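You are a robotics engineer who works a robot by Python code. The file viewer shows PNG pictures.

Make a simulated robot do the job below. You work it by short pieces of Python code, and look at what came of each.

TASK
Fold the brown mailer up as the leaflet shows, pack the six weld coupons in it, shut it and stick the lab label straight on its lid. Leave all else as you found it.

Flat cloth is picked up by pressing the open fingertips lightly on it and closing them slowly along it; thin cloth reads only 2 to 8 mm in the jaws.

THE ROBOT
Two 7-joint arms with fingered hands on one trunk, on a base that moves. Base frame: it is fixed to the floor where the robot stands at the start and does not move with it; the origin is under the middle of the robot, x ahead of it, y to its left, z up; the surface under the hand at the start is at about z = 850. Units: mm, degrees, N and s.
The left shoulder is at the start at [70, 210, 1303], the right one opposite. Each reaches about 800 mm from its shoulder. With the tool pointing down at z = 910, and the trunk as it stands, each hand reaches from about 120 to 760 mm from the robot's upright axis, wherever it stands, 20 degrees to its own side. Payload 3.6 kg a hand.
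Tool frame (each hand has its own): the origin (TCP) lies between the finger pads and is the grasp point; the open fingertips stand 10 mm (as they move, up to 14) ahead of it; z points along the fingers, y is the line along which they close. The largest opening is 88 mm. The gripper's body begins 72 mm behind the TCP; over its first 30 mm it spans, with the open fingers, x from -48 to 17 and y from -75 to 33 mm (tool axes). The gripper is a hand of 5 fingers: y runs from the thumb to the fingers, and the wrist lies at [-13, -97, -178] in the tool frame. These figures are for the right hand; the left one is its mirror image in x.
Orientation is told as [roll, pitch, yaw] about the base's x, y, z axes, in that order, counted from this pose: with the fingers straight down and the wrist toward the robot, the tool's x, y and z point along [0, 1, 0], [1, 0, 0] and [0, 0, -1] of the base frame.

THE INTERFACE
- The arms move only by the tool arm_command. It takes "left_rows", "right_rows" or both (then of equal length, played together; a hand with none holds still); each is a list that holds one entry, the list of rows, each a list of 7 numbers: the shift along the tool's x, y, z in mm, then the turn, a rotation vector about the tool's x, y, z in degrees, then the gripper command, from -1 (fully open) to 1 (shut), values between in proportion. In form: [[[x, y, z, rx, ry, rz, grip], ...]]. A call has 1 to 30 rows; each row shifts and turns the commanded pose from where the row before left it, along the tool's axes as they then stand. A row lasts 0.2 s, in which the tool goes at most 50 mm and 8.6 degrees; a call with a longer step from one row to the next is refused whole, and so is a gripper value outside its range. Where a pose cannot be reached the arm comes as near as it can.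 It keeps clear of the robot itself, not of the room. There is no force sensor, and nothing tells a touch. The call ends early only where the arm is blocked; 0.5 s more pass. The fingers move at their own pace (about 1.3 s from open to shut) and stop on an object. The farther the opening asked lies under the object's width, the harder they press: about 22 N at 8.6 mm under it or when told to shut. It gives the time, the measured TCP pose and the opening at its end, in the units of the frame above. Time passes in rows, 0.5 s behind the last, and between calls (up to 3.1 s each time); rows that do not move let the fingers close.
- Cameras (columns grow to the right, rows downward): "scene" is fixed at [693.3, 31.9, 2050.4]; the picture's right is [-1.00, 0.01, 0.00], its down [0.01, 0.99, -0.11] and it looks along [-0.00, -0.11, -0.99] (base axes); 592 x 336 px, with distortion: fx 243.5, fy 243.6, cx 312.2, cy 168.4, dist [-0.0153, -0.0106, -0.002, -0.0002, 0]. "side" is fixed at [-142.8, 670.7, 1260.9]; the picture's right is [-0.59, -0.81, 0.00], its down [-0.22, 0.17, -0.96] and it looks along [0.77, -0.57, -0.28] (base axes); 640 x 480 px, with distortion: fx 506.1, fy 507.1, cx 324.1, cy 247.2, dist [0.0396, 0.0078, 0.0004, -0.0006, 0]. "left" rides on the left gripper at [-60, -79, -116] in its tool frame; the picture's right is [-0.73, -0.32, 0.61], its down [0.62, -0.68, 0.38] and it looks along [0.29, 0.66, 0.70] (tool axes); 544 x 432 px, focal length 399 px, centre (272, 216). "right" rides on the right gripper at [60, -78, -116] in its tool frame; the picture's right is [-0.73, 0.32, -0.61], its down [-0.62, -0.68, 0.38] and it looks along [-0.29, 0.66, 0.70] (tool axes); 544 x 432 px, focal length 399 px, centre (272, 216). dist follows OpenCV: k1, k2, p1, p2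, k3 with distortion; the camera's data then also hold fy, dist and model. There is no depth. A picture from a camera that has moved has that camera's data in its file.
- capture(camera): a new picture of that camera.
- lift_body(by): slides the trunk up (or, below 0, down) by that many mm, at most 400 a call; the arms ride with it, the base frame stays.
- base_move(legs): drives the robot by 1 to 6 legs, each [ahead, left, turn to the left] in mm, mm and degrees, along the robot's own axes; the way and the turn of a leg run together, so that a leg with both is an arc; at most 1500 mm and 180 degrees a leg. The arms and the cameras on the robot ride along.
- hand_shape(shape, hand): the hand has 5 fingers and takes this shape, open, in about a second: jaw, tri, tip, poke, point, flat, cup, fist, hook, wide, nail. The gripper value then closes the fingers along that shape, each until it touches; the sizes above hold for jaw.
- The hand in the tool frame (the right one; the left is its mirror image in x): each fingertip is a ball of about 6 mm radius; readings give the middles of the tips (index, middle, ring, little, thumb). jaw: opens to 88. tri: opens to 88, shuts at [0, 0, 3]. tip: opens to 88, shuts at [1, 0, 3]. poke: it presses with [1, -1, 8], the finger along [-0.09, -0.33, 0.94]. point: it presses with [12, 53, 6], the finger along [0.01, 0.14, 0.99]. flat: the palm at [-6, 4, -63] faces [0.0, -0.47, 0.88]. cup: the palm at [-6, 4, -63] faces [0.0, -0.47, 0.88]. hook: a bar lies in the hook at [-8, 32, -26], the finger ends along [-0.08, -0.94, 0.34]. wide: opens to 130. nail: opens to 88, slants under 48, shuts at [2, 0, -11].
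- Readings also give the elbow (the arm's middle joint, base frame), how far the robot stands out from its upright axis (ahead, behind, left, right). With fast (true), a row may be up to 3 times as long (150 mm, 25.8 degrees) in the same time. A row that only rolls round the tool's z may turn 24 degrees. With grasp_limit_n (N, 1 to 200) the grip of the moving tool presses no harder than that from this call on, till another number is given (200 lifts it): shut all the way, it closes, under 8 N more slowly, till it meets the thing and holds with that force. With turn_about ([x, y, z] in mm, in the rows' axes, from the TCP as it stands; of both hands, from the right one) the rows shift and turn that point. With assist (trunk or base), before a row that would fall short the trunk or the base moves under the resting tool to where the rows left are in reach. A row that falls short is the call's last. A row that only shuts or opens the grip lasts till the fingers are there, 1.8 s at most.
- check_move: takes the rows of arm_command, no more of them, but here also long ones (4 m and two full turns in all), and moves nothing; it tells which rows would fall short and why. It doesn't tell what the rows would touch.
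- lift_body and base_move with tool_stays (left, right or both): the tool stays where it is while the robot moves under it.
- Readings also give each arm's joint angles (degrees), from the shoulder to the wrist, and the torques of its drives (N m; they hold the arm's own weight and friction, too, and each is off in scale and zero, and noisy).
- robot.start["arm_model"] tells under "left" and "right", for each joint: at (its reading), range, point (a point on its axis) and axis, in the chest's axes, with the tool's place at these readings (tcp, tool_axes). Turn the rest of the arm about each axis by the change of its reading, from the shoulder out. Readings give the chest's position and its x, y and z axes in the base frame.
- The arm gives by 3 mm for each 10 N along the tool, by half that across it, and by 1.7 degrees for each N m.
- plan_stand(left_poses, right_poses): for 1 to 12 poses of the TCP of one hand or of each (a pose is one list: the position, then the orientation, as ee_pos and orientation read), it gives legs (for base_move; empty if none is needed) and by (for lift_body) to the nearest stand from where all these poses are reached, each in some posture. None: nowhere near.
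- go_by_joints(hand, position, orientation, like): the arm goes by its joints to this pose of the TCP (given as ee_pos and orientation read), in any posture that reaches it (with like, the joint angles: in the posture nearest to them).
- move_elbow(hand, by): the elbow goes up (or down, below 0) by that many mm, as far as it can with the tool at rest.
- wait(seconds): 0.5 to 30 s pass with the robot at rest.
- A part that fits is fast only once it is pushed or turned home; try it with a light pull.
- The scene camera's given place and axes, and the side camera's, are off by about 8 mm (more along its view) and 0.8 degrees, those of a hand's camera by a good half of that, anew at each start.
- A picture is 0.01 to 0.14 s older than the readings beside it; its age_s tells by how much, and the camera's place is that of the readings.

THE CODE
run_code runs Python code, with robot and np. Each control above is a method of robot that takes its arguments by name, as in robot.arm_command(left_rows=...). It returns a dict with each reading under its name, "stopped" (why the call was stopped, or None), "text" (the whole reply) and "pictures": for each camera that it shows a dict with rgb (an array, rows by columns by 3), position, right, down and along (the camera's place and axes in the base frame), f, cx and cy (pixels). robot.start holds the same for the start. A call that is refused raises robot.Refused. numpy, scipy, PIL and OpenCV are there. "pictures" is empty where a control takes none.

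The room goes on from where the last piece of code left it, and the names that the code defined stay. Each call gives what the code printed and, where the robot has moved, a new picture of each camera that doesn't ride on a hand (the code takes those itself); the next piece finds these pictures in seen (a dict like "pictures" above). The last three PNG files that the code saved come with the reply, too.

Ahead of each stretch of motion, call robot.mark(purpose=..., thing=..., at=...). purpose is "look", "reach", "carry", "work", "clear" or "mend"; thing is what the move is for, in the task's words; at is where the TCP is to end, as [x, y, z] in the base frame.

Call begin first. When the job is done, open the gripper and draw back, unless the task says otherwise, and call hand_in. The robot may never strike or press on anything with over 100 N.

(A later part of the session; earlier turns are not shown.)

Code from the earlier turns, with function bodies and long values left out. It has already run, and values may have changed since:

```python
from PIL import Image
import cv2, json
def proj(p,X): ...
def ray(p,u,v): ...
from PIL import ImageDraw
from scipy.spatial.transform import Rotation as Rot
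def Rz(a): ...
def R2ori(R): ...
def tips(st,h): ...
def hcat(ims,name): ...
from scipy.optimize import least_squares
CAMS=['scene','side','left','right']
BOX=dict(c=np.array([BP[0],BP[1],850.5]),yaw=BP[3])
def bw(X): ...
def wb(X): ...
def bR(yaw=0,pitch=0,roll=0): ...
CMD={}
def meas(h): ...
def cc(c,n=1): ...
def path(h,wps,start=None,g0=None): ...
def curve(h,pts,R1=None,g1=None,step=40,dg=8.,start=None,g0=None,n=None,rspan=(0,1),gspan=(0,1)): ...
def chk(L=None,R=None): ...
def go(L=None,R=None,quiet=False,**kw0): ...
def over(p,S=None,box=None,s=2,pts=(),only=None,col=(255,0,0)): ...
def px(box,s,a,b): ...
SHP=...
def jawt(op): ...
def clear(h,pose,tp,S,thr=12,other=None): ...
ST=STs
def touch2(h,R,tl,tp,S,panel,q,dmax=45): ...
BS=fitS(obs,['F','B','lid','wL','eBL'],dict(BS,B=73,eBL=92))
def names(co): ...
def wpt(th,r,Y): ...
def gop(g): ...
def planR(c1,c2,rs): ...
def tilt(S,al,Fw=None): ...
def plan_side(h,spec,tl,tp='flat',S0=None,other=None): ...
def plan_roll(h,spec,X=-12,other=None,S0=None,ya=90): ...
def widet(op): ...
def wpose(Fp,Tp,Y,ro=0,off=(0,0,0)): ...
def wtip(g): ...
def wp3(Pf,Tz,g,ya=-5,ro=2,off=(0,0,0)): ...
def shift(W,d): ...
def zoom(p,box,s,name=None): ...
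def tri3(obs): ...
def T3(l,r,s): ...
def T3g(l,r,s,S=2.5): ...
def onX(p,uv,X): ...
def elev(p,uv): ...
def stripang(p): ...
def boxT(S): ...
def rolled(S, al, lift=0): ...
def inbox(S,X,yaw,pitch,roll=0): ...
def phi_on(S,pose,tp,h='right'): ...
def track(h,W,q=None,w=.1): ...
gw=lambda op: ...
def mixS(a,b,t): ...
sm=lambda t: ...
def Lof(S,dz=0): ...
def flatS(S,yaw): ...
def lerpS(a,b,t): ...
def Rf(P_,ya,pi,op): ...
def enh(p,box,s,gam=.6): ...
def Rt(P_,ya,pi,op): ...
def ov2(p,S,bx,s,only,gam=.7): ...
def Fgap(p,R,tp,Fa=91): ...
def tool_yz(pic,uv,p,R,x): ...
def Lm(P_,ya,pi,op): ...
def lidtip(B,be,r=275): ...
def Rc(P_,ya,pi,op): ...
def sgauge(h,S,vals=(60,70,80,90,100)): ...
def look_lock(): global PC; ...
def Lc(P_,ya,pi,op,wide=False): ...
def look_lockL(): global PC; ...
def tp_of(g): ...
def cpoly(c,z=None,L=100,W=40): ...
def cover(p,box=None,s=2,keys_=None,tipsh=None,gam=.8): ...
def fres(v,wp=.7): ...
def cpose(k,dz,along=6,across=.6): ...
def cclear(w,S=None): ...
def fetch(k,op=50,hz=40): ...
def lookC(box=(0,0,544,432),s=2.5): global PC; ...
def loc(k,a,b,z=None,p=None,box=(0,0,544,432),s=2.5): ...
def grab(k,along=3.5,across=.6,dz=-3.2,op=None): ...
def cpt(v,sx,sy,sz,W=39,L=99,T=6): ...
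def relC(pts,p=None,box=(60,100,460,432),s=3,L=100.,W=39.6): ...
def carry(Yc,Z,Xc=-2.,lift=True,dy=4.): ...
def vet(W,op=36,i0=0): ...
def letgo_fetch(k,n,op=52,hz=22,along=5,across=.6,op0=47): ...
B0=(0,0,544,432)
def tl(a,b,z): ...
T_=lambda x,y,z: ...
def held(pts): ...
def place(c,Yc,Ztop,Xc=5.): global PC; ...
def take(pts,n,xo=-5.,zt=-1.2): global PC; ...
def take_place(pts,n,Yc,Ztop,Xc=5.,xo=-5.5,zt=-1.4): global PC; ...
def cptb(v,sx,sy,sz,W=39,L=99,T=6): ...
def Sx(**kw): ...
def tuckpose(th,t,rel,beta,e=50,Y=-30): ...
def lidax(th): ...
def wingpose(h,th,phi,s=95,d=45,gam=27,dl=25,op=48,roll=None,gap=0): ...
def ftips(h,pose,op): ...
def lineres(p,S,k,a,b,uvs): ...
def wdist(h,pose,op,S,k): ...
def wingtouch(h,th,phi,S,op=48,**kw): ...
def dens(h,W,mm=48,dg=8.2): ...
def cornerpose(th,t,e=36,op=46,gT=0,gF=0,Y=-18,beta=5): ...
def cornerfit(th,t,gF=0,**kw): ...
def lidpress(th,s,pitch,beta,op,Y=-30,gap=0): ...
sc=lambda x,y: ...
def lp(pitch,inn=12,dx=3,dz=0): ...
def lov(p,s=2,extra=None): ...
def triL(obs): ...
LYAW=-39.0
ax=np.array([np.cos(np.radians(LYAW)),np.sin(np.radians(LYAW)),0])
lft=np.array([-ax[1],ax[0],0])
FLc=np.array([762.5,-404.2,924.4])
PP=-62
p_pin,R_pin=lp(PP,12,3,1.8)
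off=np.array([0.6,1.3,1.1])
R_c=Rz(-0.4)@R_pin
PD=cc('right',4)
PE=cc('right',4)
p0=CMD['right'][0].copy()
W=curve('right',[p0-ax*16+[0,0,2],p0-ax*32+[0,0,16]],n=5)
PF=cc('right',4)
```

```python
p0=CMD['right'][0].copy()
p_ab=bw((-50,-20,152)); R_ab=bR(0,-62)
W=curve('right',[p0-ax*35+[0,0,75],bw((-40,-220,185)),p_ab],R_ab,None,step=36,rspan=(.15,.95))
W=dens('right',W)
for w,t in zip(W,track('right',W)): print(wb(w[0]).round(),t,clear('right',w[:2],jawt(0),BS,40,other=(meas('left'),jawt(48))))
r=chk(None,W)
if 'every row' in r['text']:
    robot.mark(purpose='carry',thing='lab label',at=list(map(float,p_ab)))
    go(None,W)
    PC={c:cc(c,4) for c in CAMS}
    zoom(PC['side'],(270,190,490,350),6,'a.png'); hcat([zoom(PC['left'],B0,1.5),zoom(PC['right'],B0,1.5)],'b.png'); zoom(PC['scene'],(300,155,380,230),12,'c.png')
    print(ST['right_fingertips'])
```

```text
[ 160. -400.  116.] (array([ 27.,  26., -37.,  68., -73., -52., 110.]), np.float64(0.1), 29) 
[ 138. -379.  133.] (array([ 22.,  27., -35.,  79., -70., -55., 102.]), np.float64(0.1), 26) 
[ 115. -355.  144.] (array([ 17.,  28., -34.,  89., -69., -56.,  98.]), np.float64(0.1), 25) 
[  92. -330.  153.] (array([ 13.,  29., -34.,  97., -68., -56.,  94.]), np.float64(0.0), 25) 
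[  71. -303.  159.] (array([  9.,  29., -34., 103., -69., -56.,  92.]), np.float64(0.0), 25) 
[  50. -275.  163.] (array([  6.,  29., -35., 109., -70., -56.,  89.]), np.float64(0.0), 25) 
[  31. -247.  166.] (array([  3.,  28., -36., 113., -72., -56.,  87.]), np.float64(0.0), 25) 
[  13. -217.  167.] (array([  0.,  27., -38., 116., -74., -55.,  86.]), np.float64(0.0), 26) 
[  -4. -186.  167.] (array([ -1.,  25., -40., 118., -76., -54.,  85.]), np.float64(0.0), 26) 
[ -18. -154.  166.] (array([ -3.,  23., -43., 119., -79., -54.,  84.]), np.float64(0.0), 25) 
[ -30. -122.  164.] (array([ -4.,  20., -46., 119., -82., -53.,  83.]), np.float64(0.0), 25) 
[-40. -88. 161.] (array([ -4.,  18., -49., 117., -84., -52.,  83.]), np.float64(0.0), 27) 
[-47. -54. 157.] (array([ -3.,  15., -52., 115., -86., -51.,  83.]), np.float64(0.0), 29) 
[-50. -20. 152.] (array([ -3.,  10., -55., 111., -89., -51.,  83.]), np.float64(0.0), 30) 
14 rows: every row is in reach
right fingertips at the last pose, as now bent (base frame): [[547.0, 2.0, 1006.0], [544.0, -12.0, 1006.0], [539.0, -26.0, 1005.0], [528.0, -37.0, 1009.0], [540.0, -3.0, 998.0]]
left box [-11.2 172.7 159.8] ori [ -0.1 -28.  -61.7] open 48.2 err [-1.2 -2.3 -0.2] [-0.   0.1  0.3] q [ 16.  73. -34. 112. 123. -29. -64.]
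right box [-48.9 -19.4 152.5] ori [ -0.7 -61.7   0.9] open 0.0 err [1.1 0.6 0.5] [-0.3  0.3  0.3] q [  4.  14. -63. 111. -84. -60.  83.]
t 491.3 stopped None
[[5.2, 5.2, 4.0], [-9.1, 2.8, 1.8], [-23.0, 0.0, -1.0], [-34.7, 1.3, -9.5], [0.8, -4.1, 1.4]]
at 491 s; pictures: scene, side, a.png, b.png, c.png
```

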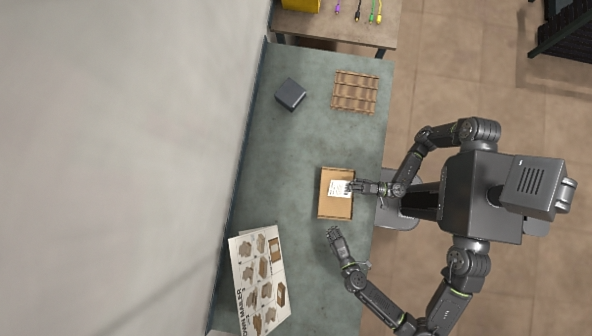

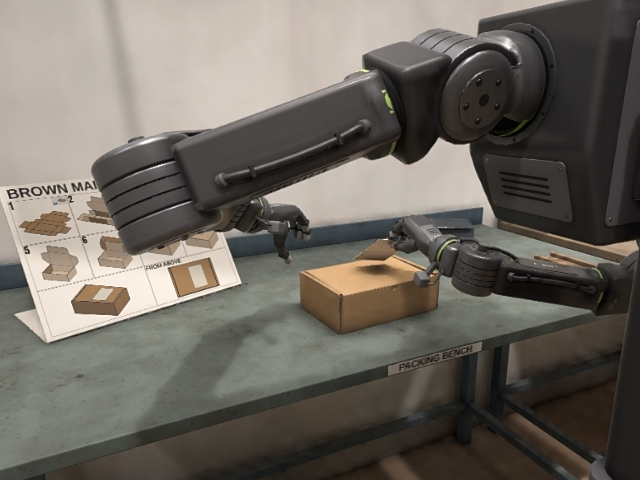

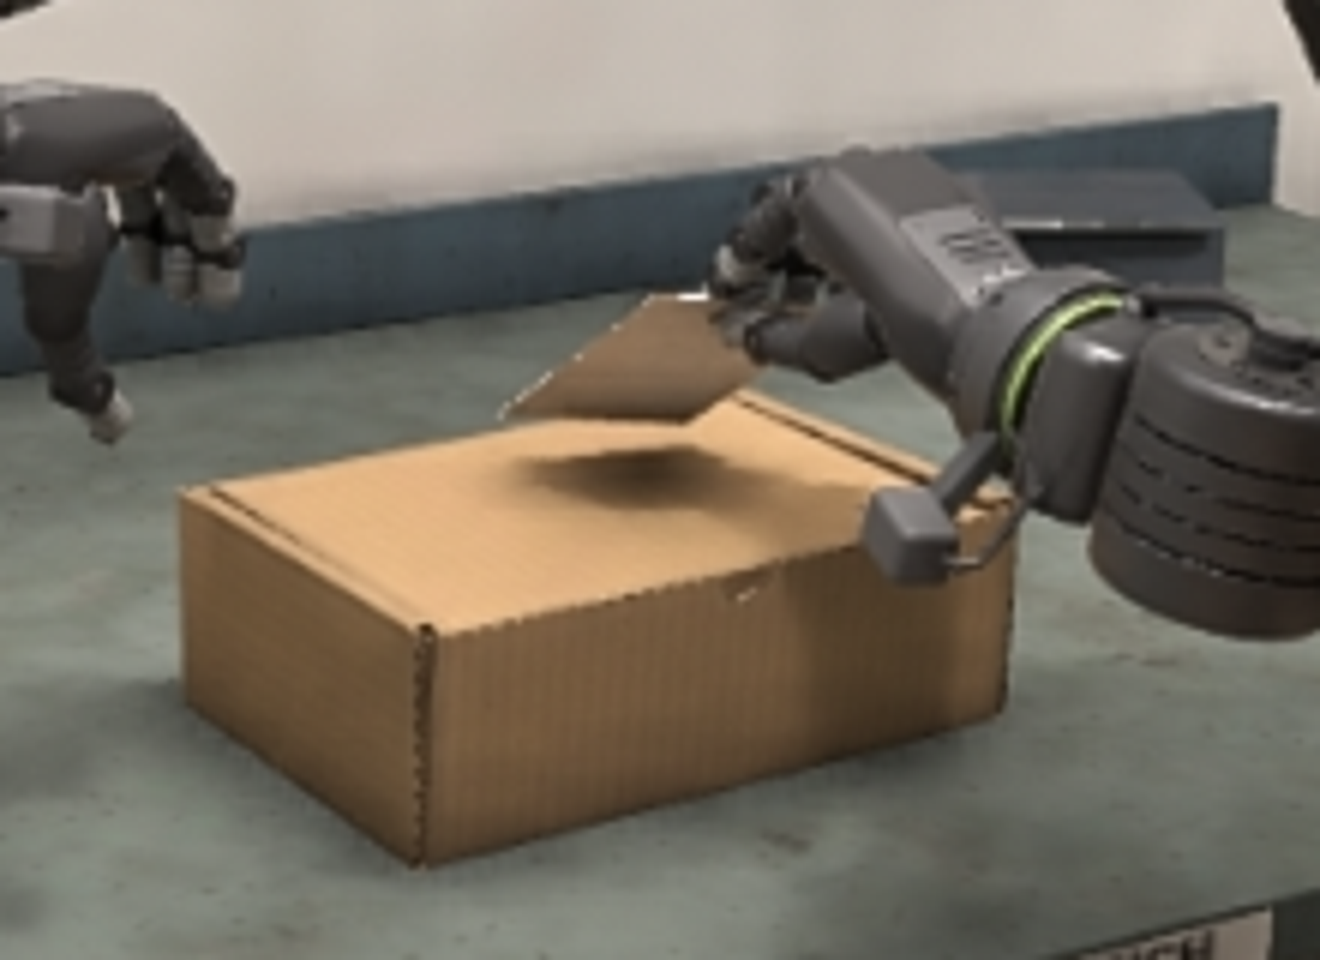

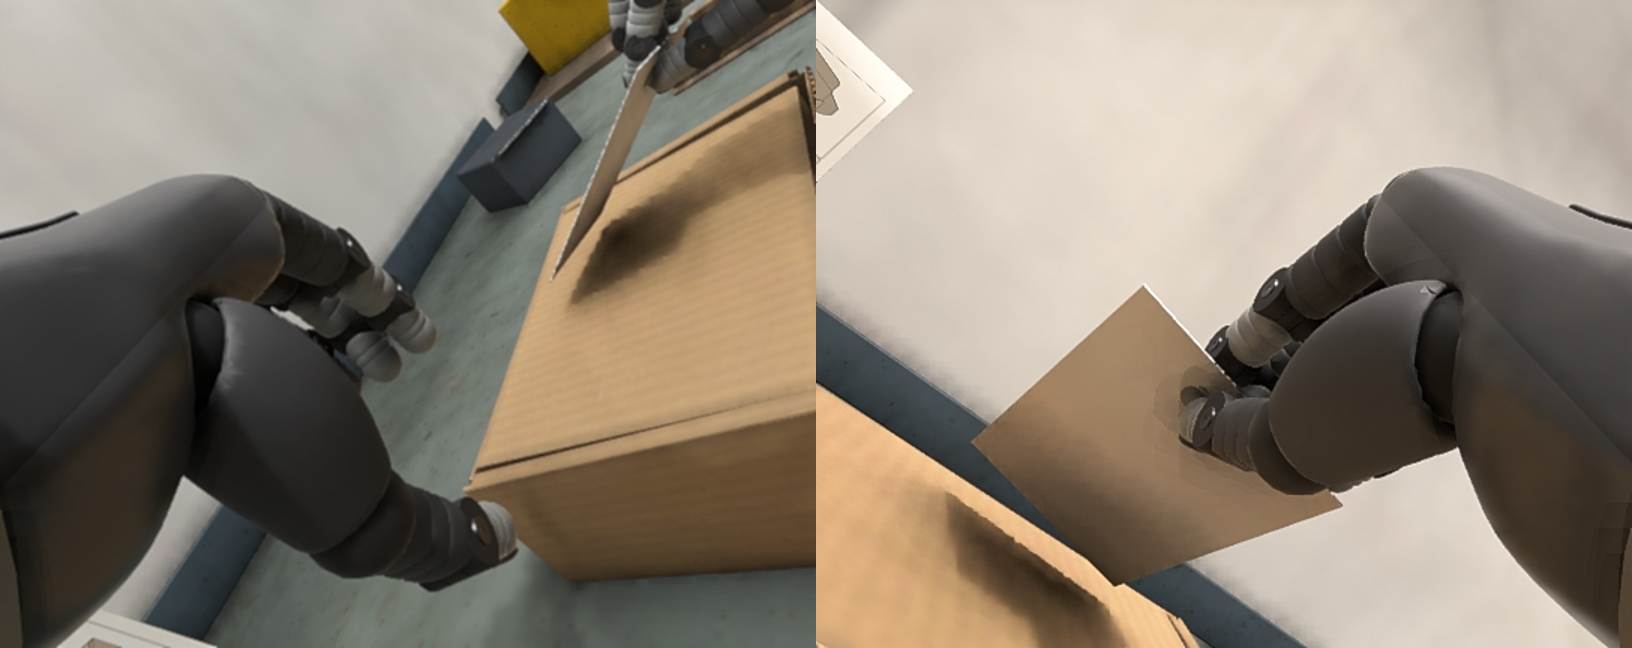

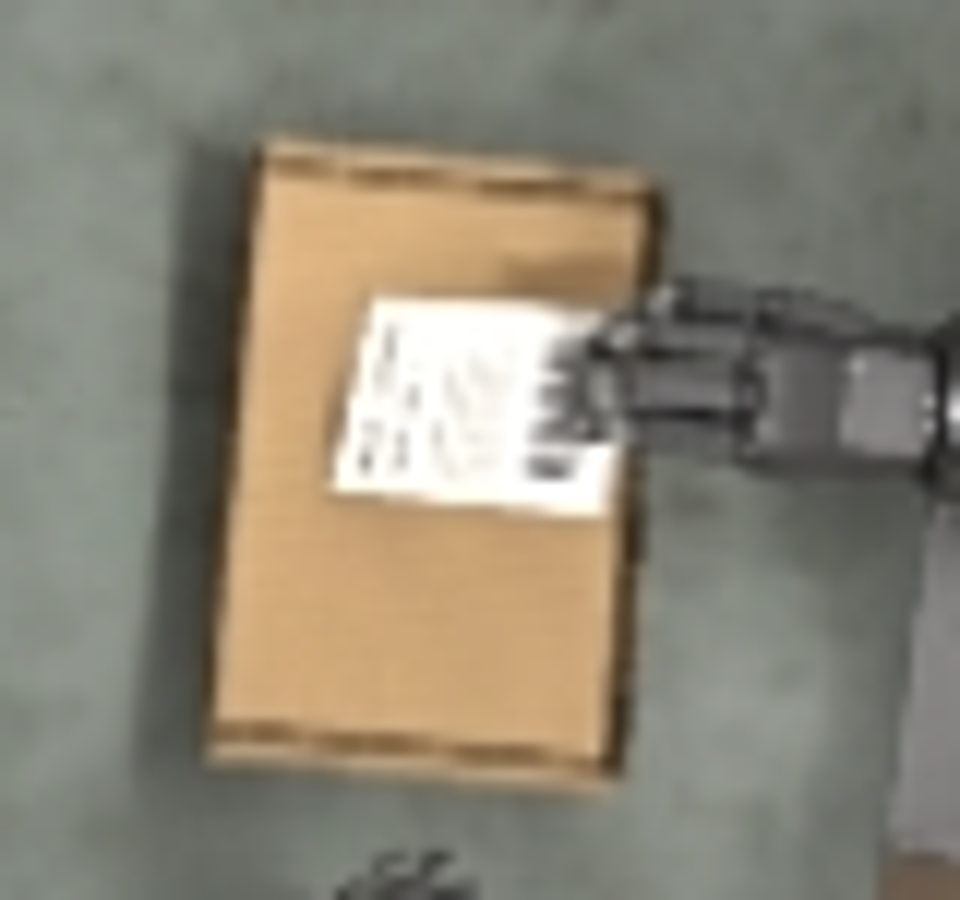

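```python
LL,LW=114.,76.5
def lcorn(x,L=None,Wd=None):
    L=L or LL; Wd=Wd or LW
    R=Rot.from_euler('xyz',x[3:6],degrees=True).as_matrix()
    c=dict(FL=(-L/2,Wd/2,0),FR=(-L/2,-Wd/2,0),BR=(L/2,-Wd/2,0),BL=(L/2,Wd/2,0))
    return {k:x[:3]+R@np.array(v) for k,v in c.items()}
def lfit(obs,x0=(0,-20,125,10,28,0),free=False):
    def f(x):
        C=lcorn(x,*(x[6:8] if free else (None,None)))
        return np.concatenate([(proj(p,bw(C[k]))-uv)*w for p,k,uv,w in obs])
    s=least_squares(f,np.r_[x0,[LL,LW] if free else []]); return s.x,s.fun.round(1)
bS=(270,190,490,350); bC=(300,155,380,230)
oR=[(PC['right'],k,px(B0,1.5,u-816,v),1) for k,(u,v) in dict(FL=(1145,286),BL=(972,441),BR=(1115,586),FR=(1342,506)).items()]
oL_=[(PC['left'],k,px(B0,1.5,u,v),1) for k,(u,v) in dict(FL=(657,47),BL=(553,279),BR=(599,214)).items()]
oS=[(PC['side'],k,px(bS,6,u,v),1) for k,(u,v) in dict(FL=(650,296),BL=(498,418),BR=(690,426)).items()]
oC=[(PC['scene'],k,px(bC,12,u,v),1) for k,(u,v) in dict(BL=(331,488),BR=(376,298),FL=(604,513)).items()]
for nm,o,fr in [('R',oR,False),('R+L',oR+oL_,True),('all',oR+oL_+oS+oC,True)]:
    x,res=lfit(o,free=fr); print(nm,x.round(1),res); print({k:v.round(1) for k,v in lcorn(x,*(x[6:8] if fr else (None,None))).items()})
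xL=x
print(tips(ST,'right').shape,[wb(t).round(1) for t in tips(ST,'right')])
over(PC['left'],BS,s=2).save('a.png'); over(PC['side'],BS,box=bS,s=6).save('b.png'); over(PC['scene'],BS,box=bC,s=12).save('c.png')
```

```text
R [ -7.  -23.7 124.4  11.7  35.   -0.5] [-0.  -0.   0.1  0.1 -0.1 -0.1  0.   0. ]
{'FL': array([-48.9,  14.1, 163.5]), 'FR': array([-58.5, -60.7, 150.8]), 'BR': array([ 34.9, -61.5,  85.4]), 'BL': array([44.4, 13.3, 98.1])}
R+L [-16.5 -20.2 124.8  12.   32.8  -1.4 115.6  70.9] [ 2.9 -2.1  2.2  0.1 -2.8 -2.8  3.2  0.3  1.8  8.8  0.6  0.7  2.6  0.6]
{'FL': array([-60.3,  15.5, 162.3]), 'FR': array([-69.9, -53.6, 149.9]), 'BR': array([ 27.2, -56. ,  87.3]), 'BL': array([36.9, 13.2, 99.7])}
all [-16.3 -20.3 124.8  12.   32.9  -1.4 115.5  71.2] [ 2.6 -2.4  2.   0.1 -2.7 -2.5  3.2  0.3  1.2  9.1  0.5  0.8  2.7  0.5  3.5  0.8  1.2 -1.  -1.2 -0.5  0.4 -0.3 -0.1  0.7  1.1  0.1]
{'FL': array([-60. ,  15.6, 162.3]), 'FR': array([-69.7, -53.8, 149.9]), 'BR': array([ 27.3, -56.2,  87.2]), 'BL': array([37. , 13.3, 99.7])}
(5, 3) [array([-43. , -14.1, 155.2]), array([-46. , -28.4, 154.2]), array([-49.7, -42.4, 153.1]), array([-56.5, -54.1, 158.3]), array([-49.6, -18.6, 148.2])]
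at 491 s; pictures: a.png, b.png, c.png
```

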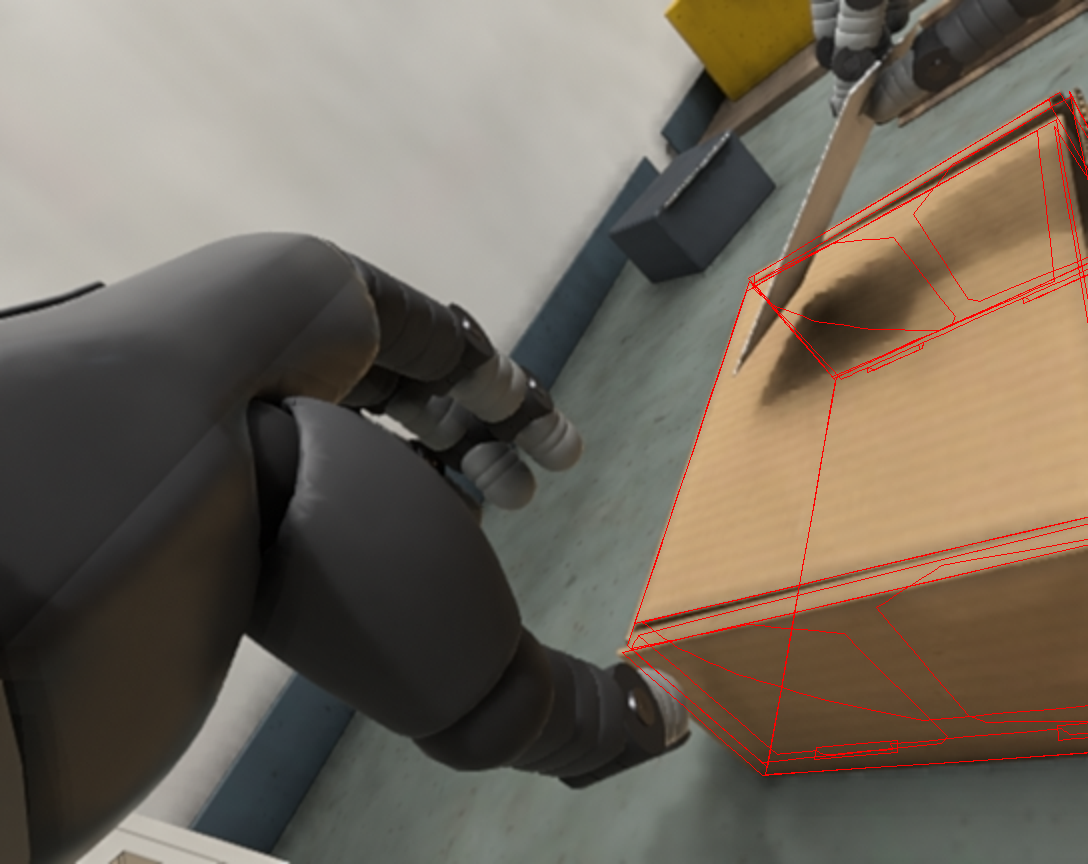

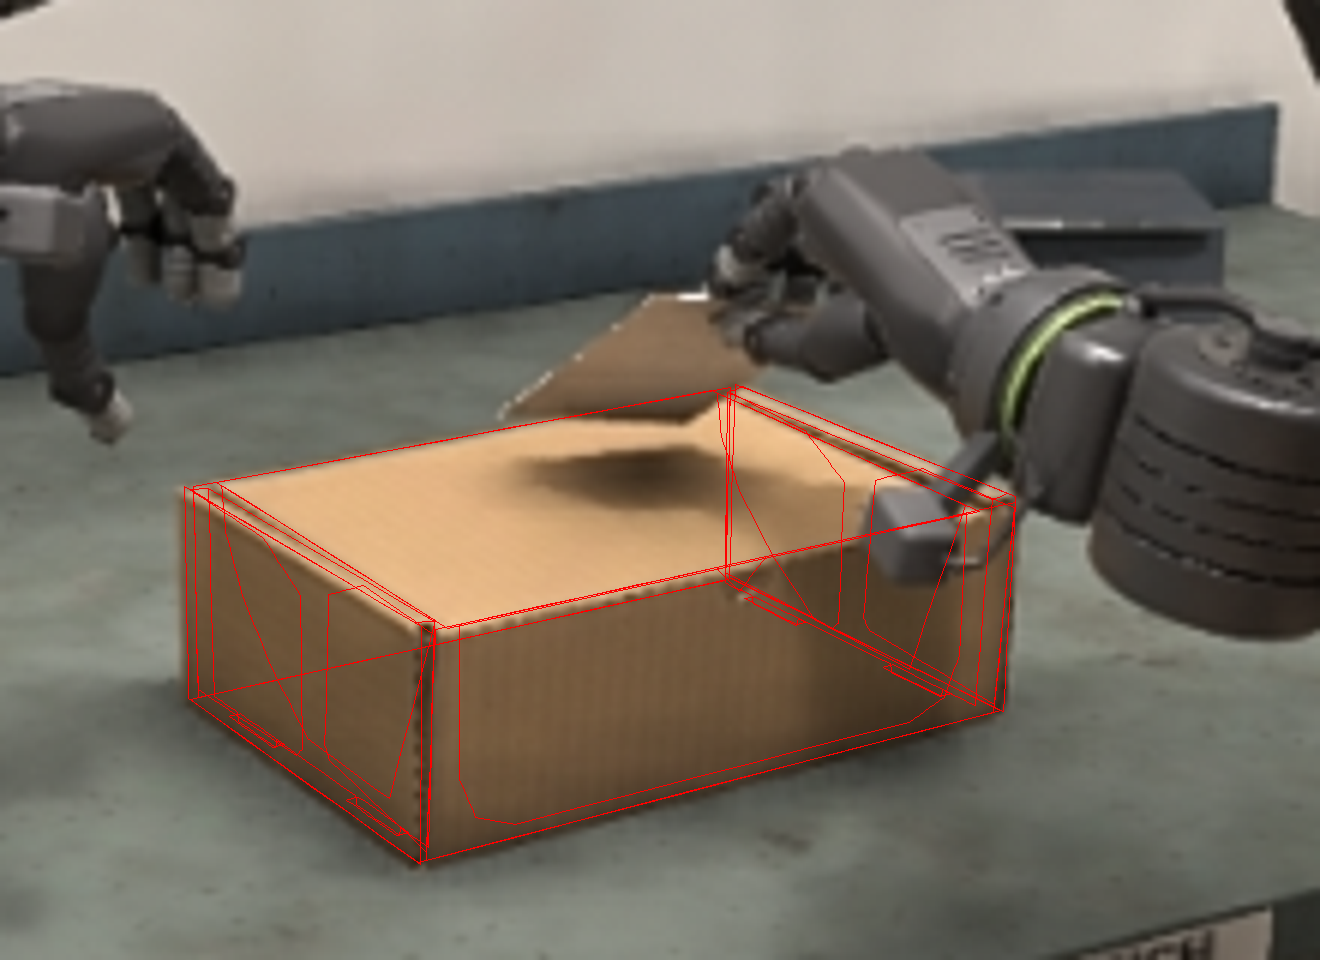

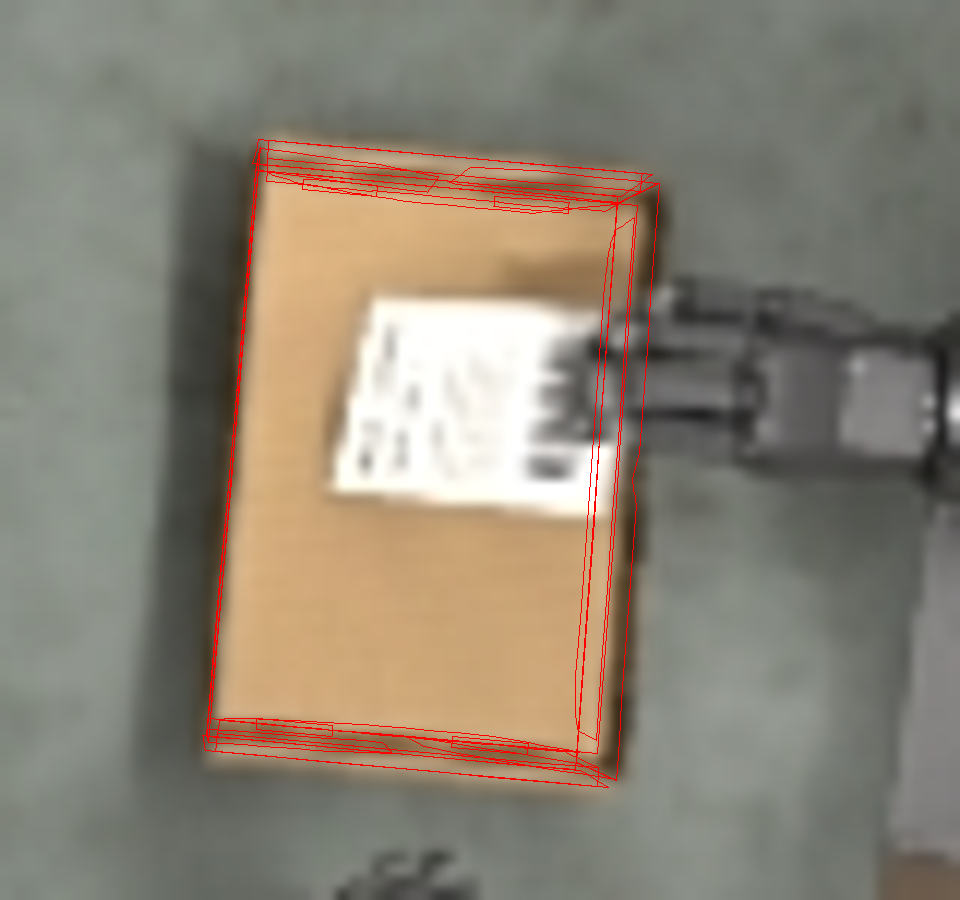

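```python
LL,LW=112.,75.
xL=np.array([-13,-21.5,124.7,11.9,34,-1.0])
Rb=Rz(BOX['yaw'])
def set_hold(xL):
    global HOLD
    pc,Rc=CMD['right']; Rl=Rb@Rot.from_euler('xyz',xL[3:6],degrees=True).as_matrix()
    HOLD=(Rc.T@(bw(xL[:3])-pc),Rc.T@Rl)   # label in commanded tool frame
set_hold(xL)
def hand_for(th,far,yaw=0,roll=0):
    Rl=Rb@Rot.from_euler('xyz',[roll,th,yaw],degrees=True).as_matrix(); c=bw(far)-Rl@np.array([LL/2,0,0])
    Rc=Rl@HOLD[1].T; return c-Rc@HOLD[0],Rc
for th in [34,30,26,22]:
    p,R=hand_for(th,(57,-20,84)); print(th,wb(p).round(1),R2ori(Rb.T@R).round(1),track('right',[(p,R)]),clear('right',(p,R),jawt(0),BS,45))
    for Z in [105,98,92]:
        p2=bw((-44,wb(p)[1],Z)); print('    ',Z,track('right',[(p2,R)]),clear('right',(p2,R),jawt(6),BS,25))
# thumb outline from the side picture
def onY(p,uv,Y):
    o=wb(p['position']); r=ray(p,*uv)@Rb; return o+r*(Y-o[1])/r[1]
for uv in [(718,322),(752,362),(790,370),(830,382),(880,360)]: print(onY(PC['side'],px(bS,6,*uv),-16).round(1))
print(SHP.keys(), SHP.get('poke'))
```

```text
34 [-26.6 -18.8 142.4] [-19.8 -59.7  25. ] [(array([  9.,  19., -62., 110., -78., -51.,  78.]), np.float64(0.1), 30)] 
     105 [(array([  7.,  19., -65., 105., -85., -52.,  86.]), np.float64(0.1), 29)] F:thumb1 8,thumb2 13,thumb0 14 | lid:thumb1 7,thumb2 7,thumb0 21 | tuck:thumb1 10,thumb2 10,thumb0 21
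     98 [(array([  7.,  19., -65., 103., -86., -53.,  88.]), np.float64(0.1), 28)] F:thumb1 1,thumb0 8,thumb2 10 | lid:thumb1 0,thumb2 0,thumb0 15 | tuck:thumb1 3,thumb2 5,thumb0 16
     92 [(array([  7.,  19., -65., 102., -87., -53.,  89.]), np.float64(0.1), 28)] F:thumb1 -5,thumb0 3,thumb2 9 | lid:thumb1 -6,thumb2 -6,thumb0 11 | tuck:thumb1 -3,thumb2 2,thumb0 12
30 [-30.4 -18.8 136.5] [-23.6 -63.3  28.3] [(array([  9.,  19., -64., 106., -86., -52.,  85.]), np.float64(0.0), 29)] F:thumb1 42,thumb0 42 | lid:thumb1 41,thumb2 41 | tuck:thumb1 45
     105 [(array([  8.,  19., -66., 102., -92., -55.,  92.]), np.float64(0.1), 26)] F:thumb1 6,thumb0 11,thumb2 13 | lid:thumb1 6,thumb2 6,thumb0 18 | tuck:thumb1 8,thumb2 10,thumb0 18
     98 [(array([  8.,  19., -67., 100., -92., -55.,  93.]), np.float64(0.1), 26)] F:thumb1 -1,thumb0 5,thumb2 11 | lid:thumb1 -1,thumb2 -1,thumb0 12 | tuck:thumb1 1,thumb2 5,thumb0 13
     92 [(array([  9.,  19., -67.,  99., -93., -55.,  94.]), np.float64(0.1), 26)] F:thumb1 -6,thumb0 1,thumb2 10 | lid:thumb1 -7,thumb2 -7,thumb0 9 | tuck:thumb1 -4,thumb2 2,thumb0 10
26 [-33.9 -18.8 130.2] [-28.4 -66.8  32.7] [(array([ 10.,  19., -66., 103., -93., -55.,  92.]), np.float64(0.1), 26)] F:thumb0 33,thumb1 33,thumb2 41 | lid:thumb1 33,thumb2 33,thumb0 37 | tuck:thumb1 36,thumb0 37,thumb2 40
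     105 [(array([ 10.,  19., -68.,  99., -97., -57.,  97.]), np.float64(0.2), 24)] F:thumb1 4,thumb0 8,thumb2 14 | lid:thumb1 5,thumb2 5,thumb0 15 | tuck:thumb1 7,thumb2 10,thumb0 15
     98 [(array([ 10.,  19., -69.,  97., -98., -58.,  98.]), np.float64(0.2), 23)] F:thumb1 -3,thumb0 2,thumb2 11 | lid:thumb1 -2,thumb2 -2,thumb0 10 | tuck:thumb1 -0,thumb2 5,thumb0 11
     92 [(array([ 10.,  19., -69.,  96., -98., -58.,  99.]), np.float64(0.2), 23)] F:thumb1 -9,thumb0 -1,thumb2 11 | lid:thumb1 -8,thumb2 -8,thumb0 7 | tuck:thumb1 -6,thumb2 3,thumb0 8 | table:cam 25
22 [-36.9 -18.8 123.8] [-34.7 -70.   38.6] [(array([ 11.,  19., -69.,  99., -99., -58.,  98.]), np.float64(0.2), 23)] F:thumb0 23,thumb1 23,thumb2 34 | lid:thumb1 26,thumb2 26,thumb0 28 | tuck:thumb1 27,thumb0 28,thumb2 32
     105 [(array([  11.,   19.,  -70.,   95., -102.,  -60.,  101.]), np.float64(0.2), 21)] F:thumb1 1,thumb0 4,thumb2 14 | lid:thumb1 4,thumb2 4,thumb0 12 | tuck:thumb1 5,thumb2 10,thumb0 13
     98 [(array([  11.,   19.,  -71.,   94., -102.,  -61.,  102.]), np.float64(0.2), 20)] F:thumb1 -6,thumb0 -1,thumb2 12 | lid:thumb1 -3,thumb2 -3,thumb0 7 | tuck:thumb1 -2,thumb2 5,thumb0 8 | table:wrist 19,cam 20
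     92 [(array([  11.,   18.,  -71.,   92., -103.,  -62.,  103.]), np.float64(0.3), 19)] F:thumb1 -10,thumb0 -3,thumb2 12 | lid:thumb1 -9,thumb2 -9,thumb0 5 | tuck:thumb1 -8,thumb2 4,thumb0 6 | table:wrist 13,cam 14
[-43.2 -16.  146.9]
[-61.5 -16.  138. ]
[-80.8 -16.  140.1]
[-100.4  -16.   141.2]
[-123.2  -16.   154. ]
dict_keys(['jaw', 'shut', 'flat', 'nail']) None
at 491 s; pictures: none, as the robot has not moved
```

```python
Rl0=Rot.from_euler('xyz',xL[3:6],degrees=True).as_matrix(); far0=xL[:3]+Rl0@np.array([LL/2,0,0]); print(far0)
W=[]
for t in np.linspace(0,1,6)[1:]:
    far=far0+(np.array([57,-20,84.5])-far0)*t
    p,R=hand_for(34+(32-34)*t,far,-1*(1-t),11.9+(1-11.9)*t); W.append((p,R,1.0))
r=chk(None,W)
def look(n=4):
    global PC
    PC={c:cc(c,n) for c in CAMS}
    zoom(PC['side'],bS,6,'a.png'); hcat([zoom(PC['left'],B0,1.5),zoom(PC['right'],B0,1.5)],'b.png'); zoom(PC['scene'],bC,12,'c.png')
    print(ST['right_fingertips'])
if 'every row' in r['text']:
    robot.mark(purpose='carry',thing='lab label',at=list(map(float,W[-1][0])))
    go(None,W); look()
```

```text
[ 33.4 -22.3  93.4]
5 rows: every row is in reach
right fingertips at the last pose, as now bent (base frame): [[567.0, 2.0, 993.0], [565.0, -12.0, 994.0], [561.0, -26.0, 995.0], [554.0, -38.0, 1002.0], [562.0, -5.0, 987.0]]
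left box [-11.2 172.7 159.7] ori [ -0.1 -28.  -61.7] open 48.2 err [-1.2 -2.3 -0.3] [-0.   0.1  0.3] q [ 16.  73. -34. 112. 123. -29. -64.]
right box [-29.9 -19.  139. ] ori [-20.  -61.3  24.8] open 0.0 err [-1.4 -0.2 -1. ] [-0.3  0.6  0.2] q [  9.  18. -63. 109. -82. -52.  81.]
t 492.9 stopped None
[[5.2, 5.2, 4.0], [-9.4, 3.1, 0.4], [-23.0, 0.0, -1.0], [-34.7, 1.3, -9.5], [0.8, -4.1, 1.4]]
at 493 s; pictures: scene, side, a.png, b.png, c.png
```

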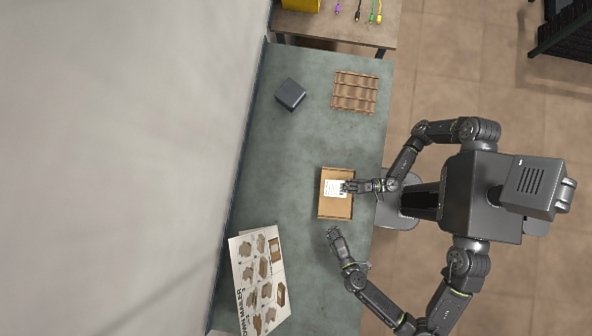

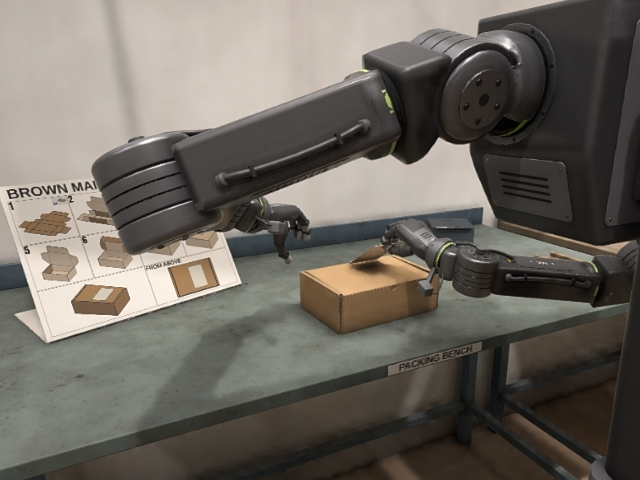

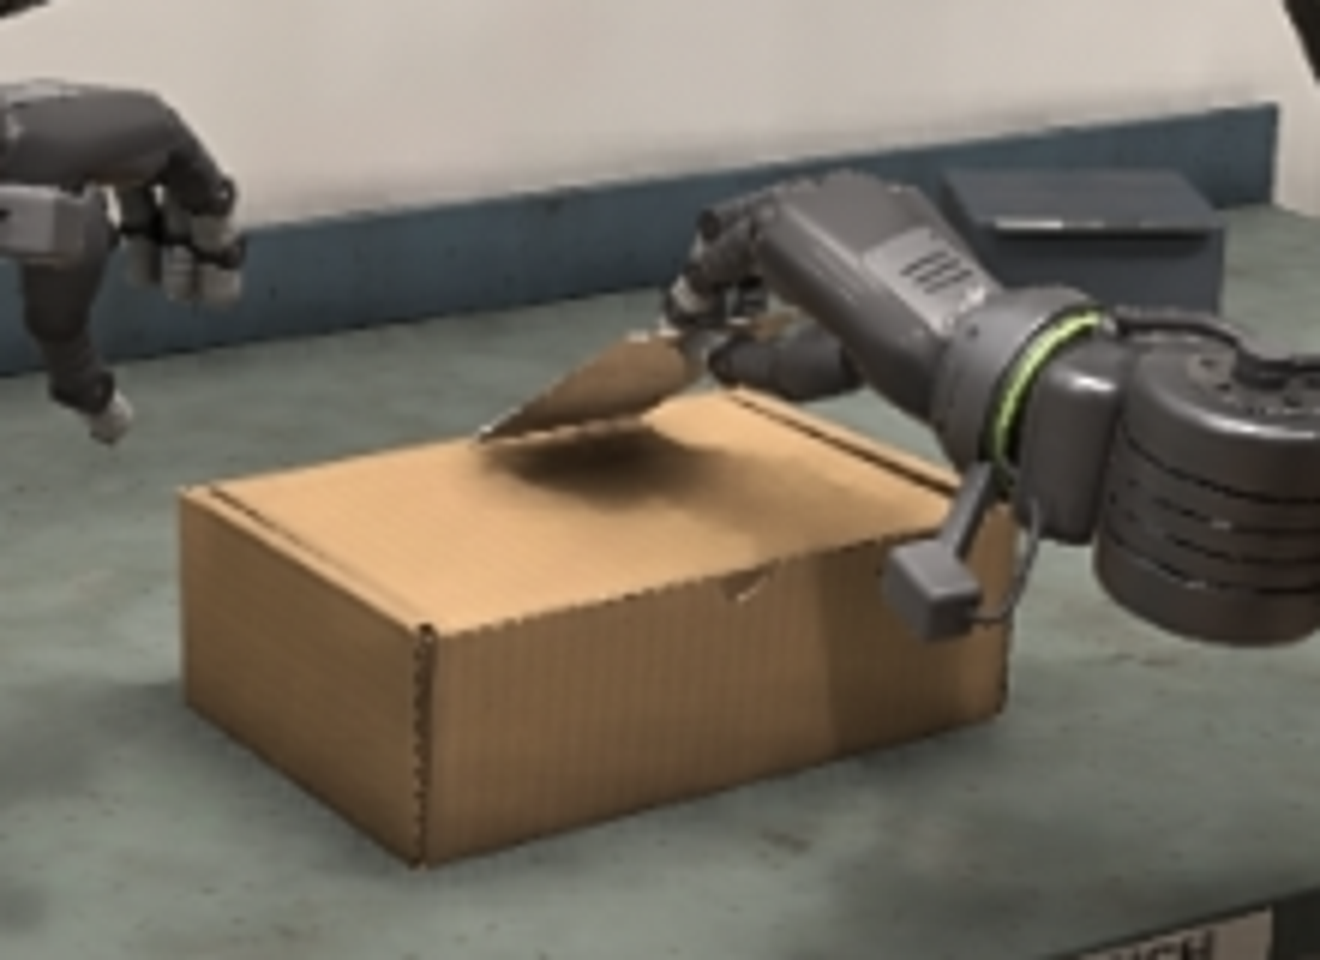

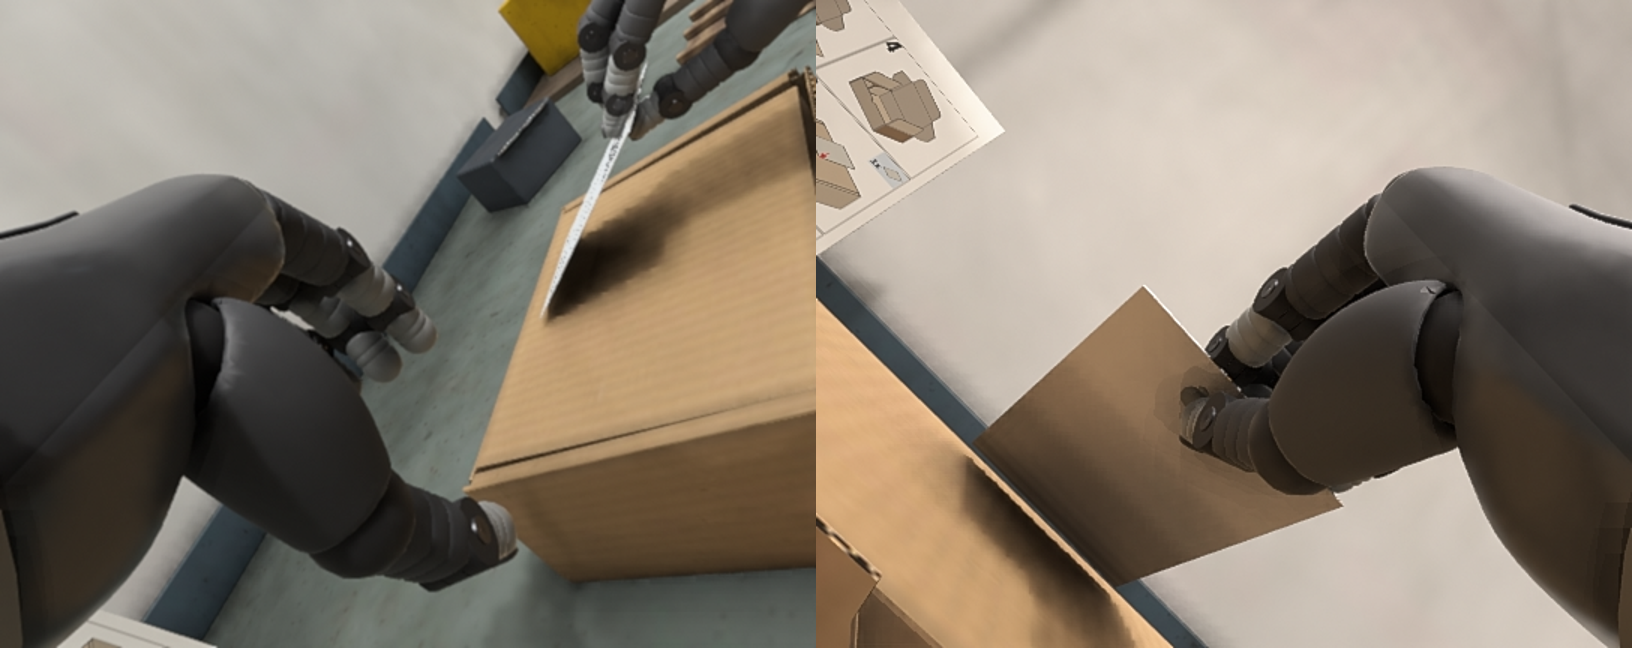

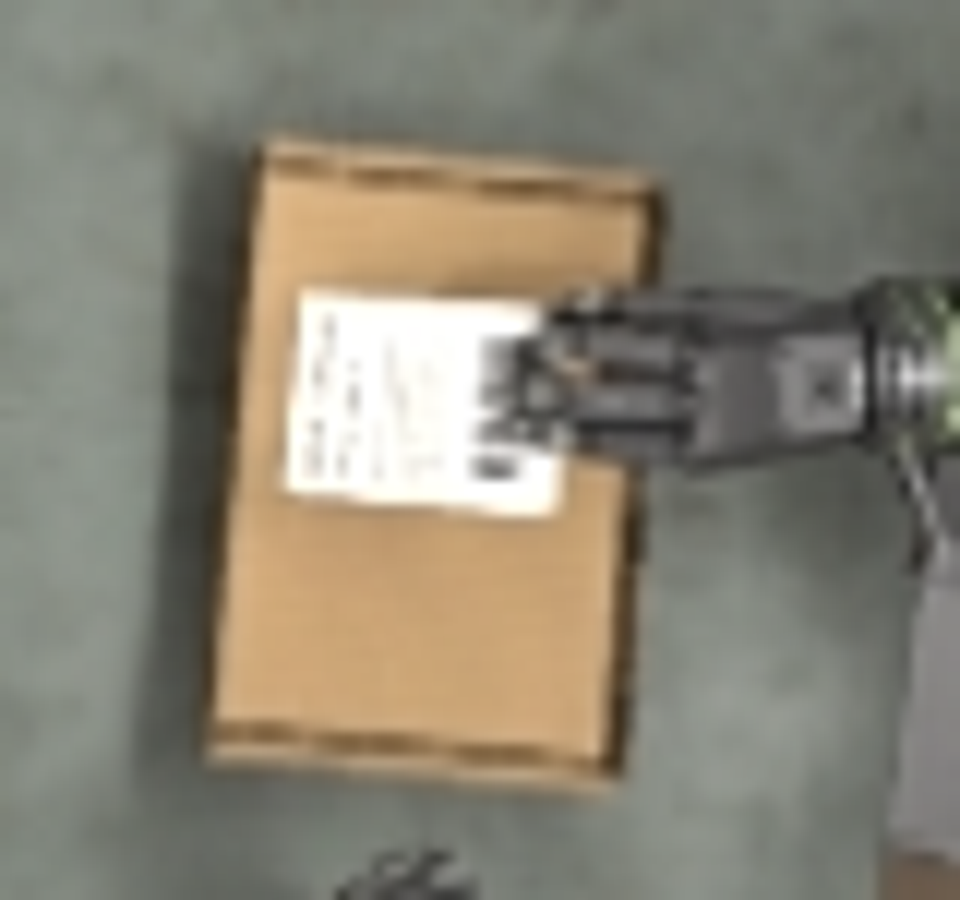

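```python
oR=[(PC['right'],k,px(B0,1.5,u-816,v),1) for k,(u,v) in dict(FL=(1145,286),BL=(973,441),BR=(1115,586),FR=(1342,506)).items()]
oL_=[(PC['left'],k,px(B0,1.5,u,v),1) for k,(u,v) in dict(BL=(542,318),BR=(567,232)).items()]
oS=[(PC['side'],k,px(bS,6,u,v),1) for k,(u,v) in dict(FL=(630,338),BL=(474,440),BR=(642,415)).items()]
oC=[(PC['scene'],k,px(bC,12,u,v),2) for k,(u,v) in dict(BL=(287,490),BR=(303,291),FL=(556,515)).items()]
for nm,o,fr in [('R',oR,False),('ext',oL_+oS+oC,False),('all',oR+oL_+oS+oC,False)]:
    x,res=lfit(o,(10,-20,112,0,32,0),free=fr); print(nm,x.round(1),res); print({k:v.round(1) for k,v in lcorn(x).items()})
def rectb(p,X0,X1,Y0,Y1,Z,s):
    Xs=X1-np.arange(int((X1-X0)*s))/s; Ys=Y1-np.arange(int((Y1-Y0)*s))/s
    X,Y=np.meshgrid(Xs,Ys,indexing='ij'); P=np.stack([X,Y,np.full_like(X,Z)],-1)@Rb.T+BOX['c']
    uv=proj(p,P).astype(np.float32); im=Image.fromarray(cv2.remap(p['rgb'],uv[...,0],uv[...,1],cv2.INTER_CUBIC)); d=ImageDraw.Draw(im)
    for x in range(-100,101,20):
        d.text((2,(X1-x)*s),str(x),fill=(255,0,0))
        for y in range(-120,121,20):
            a,b=(Y1-y)*s,(X1-x)*s; d.line([a-3,b,a+3,b],fill=(255,0,0)); d.line([a,b-3,a,b+3],fill=(255,0,0))
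    for y in range(-120,121,20): d.text(((Y1-y)*s,2),str(y),fill=(255,0,0))
    return im
rectb(PC['scene'],-100,100,-135,135,81,4.5).save('a.png'); enh(PC['left'],(330,60,450,240),6,.8).save('b.png')
```

```text
R [ 10.3 -21.5 115.5   1.   33.2   0.4] [ 0.1 -0.1 -0.1  0.1  0.1 -0.1 -0.1  0.1]
{'FL': array([-36.4,  15.7, 146.7]), 'FR': array([-36.6, -59.3, 145.6]), 'BR': array([ 57. , -58.7,  84.2]), 'BL': array([57.3, 16.3, 85.4])}
ext [  7.3 -20.4 115.5  -1.4  32.3  -1.4] [ 0.6 -1.5  0.   1.5 -0.8  0.5 -0.6  0.1  0.5 -1.7 -0.1 -0.3  0.4  0.4 -0.6  0.2]
{'FL': array([-39.6,  18.2, 144.7]), 'FR': array([-40.4, -56.8, 146.2]), 'BR': array([ 54.2, -59. ,  86.3]), 'BL': array([55. , 16. , 84.8])}
all [  8.4 -21.3 115.4   0.5  32.9   0.1] [-1.  -0.7 -0.6  0.4  1.   0.1  1.7  0.5 -0.4 -1.3 -0.   3.5 -0.2 -0.5 -0.9 -0.1  0.  -1.  -0.4 -0.2 -0.2  0.6 -0.9 -0.9]
{'FL': array([-38.5,  16.1, 146.1]), 'FR': array([-38.7, -58.9, 145.5]), 'BR': array([ 55.4, -58.6,  84.7]), 'BL': array([55.6, 16.3, 85.3])}
at 493 s; pictures: a.png, b.png
```

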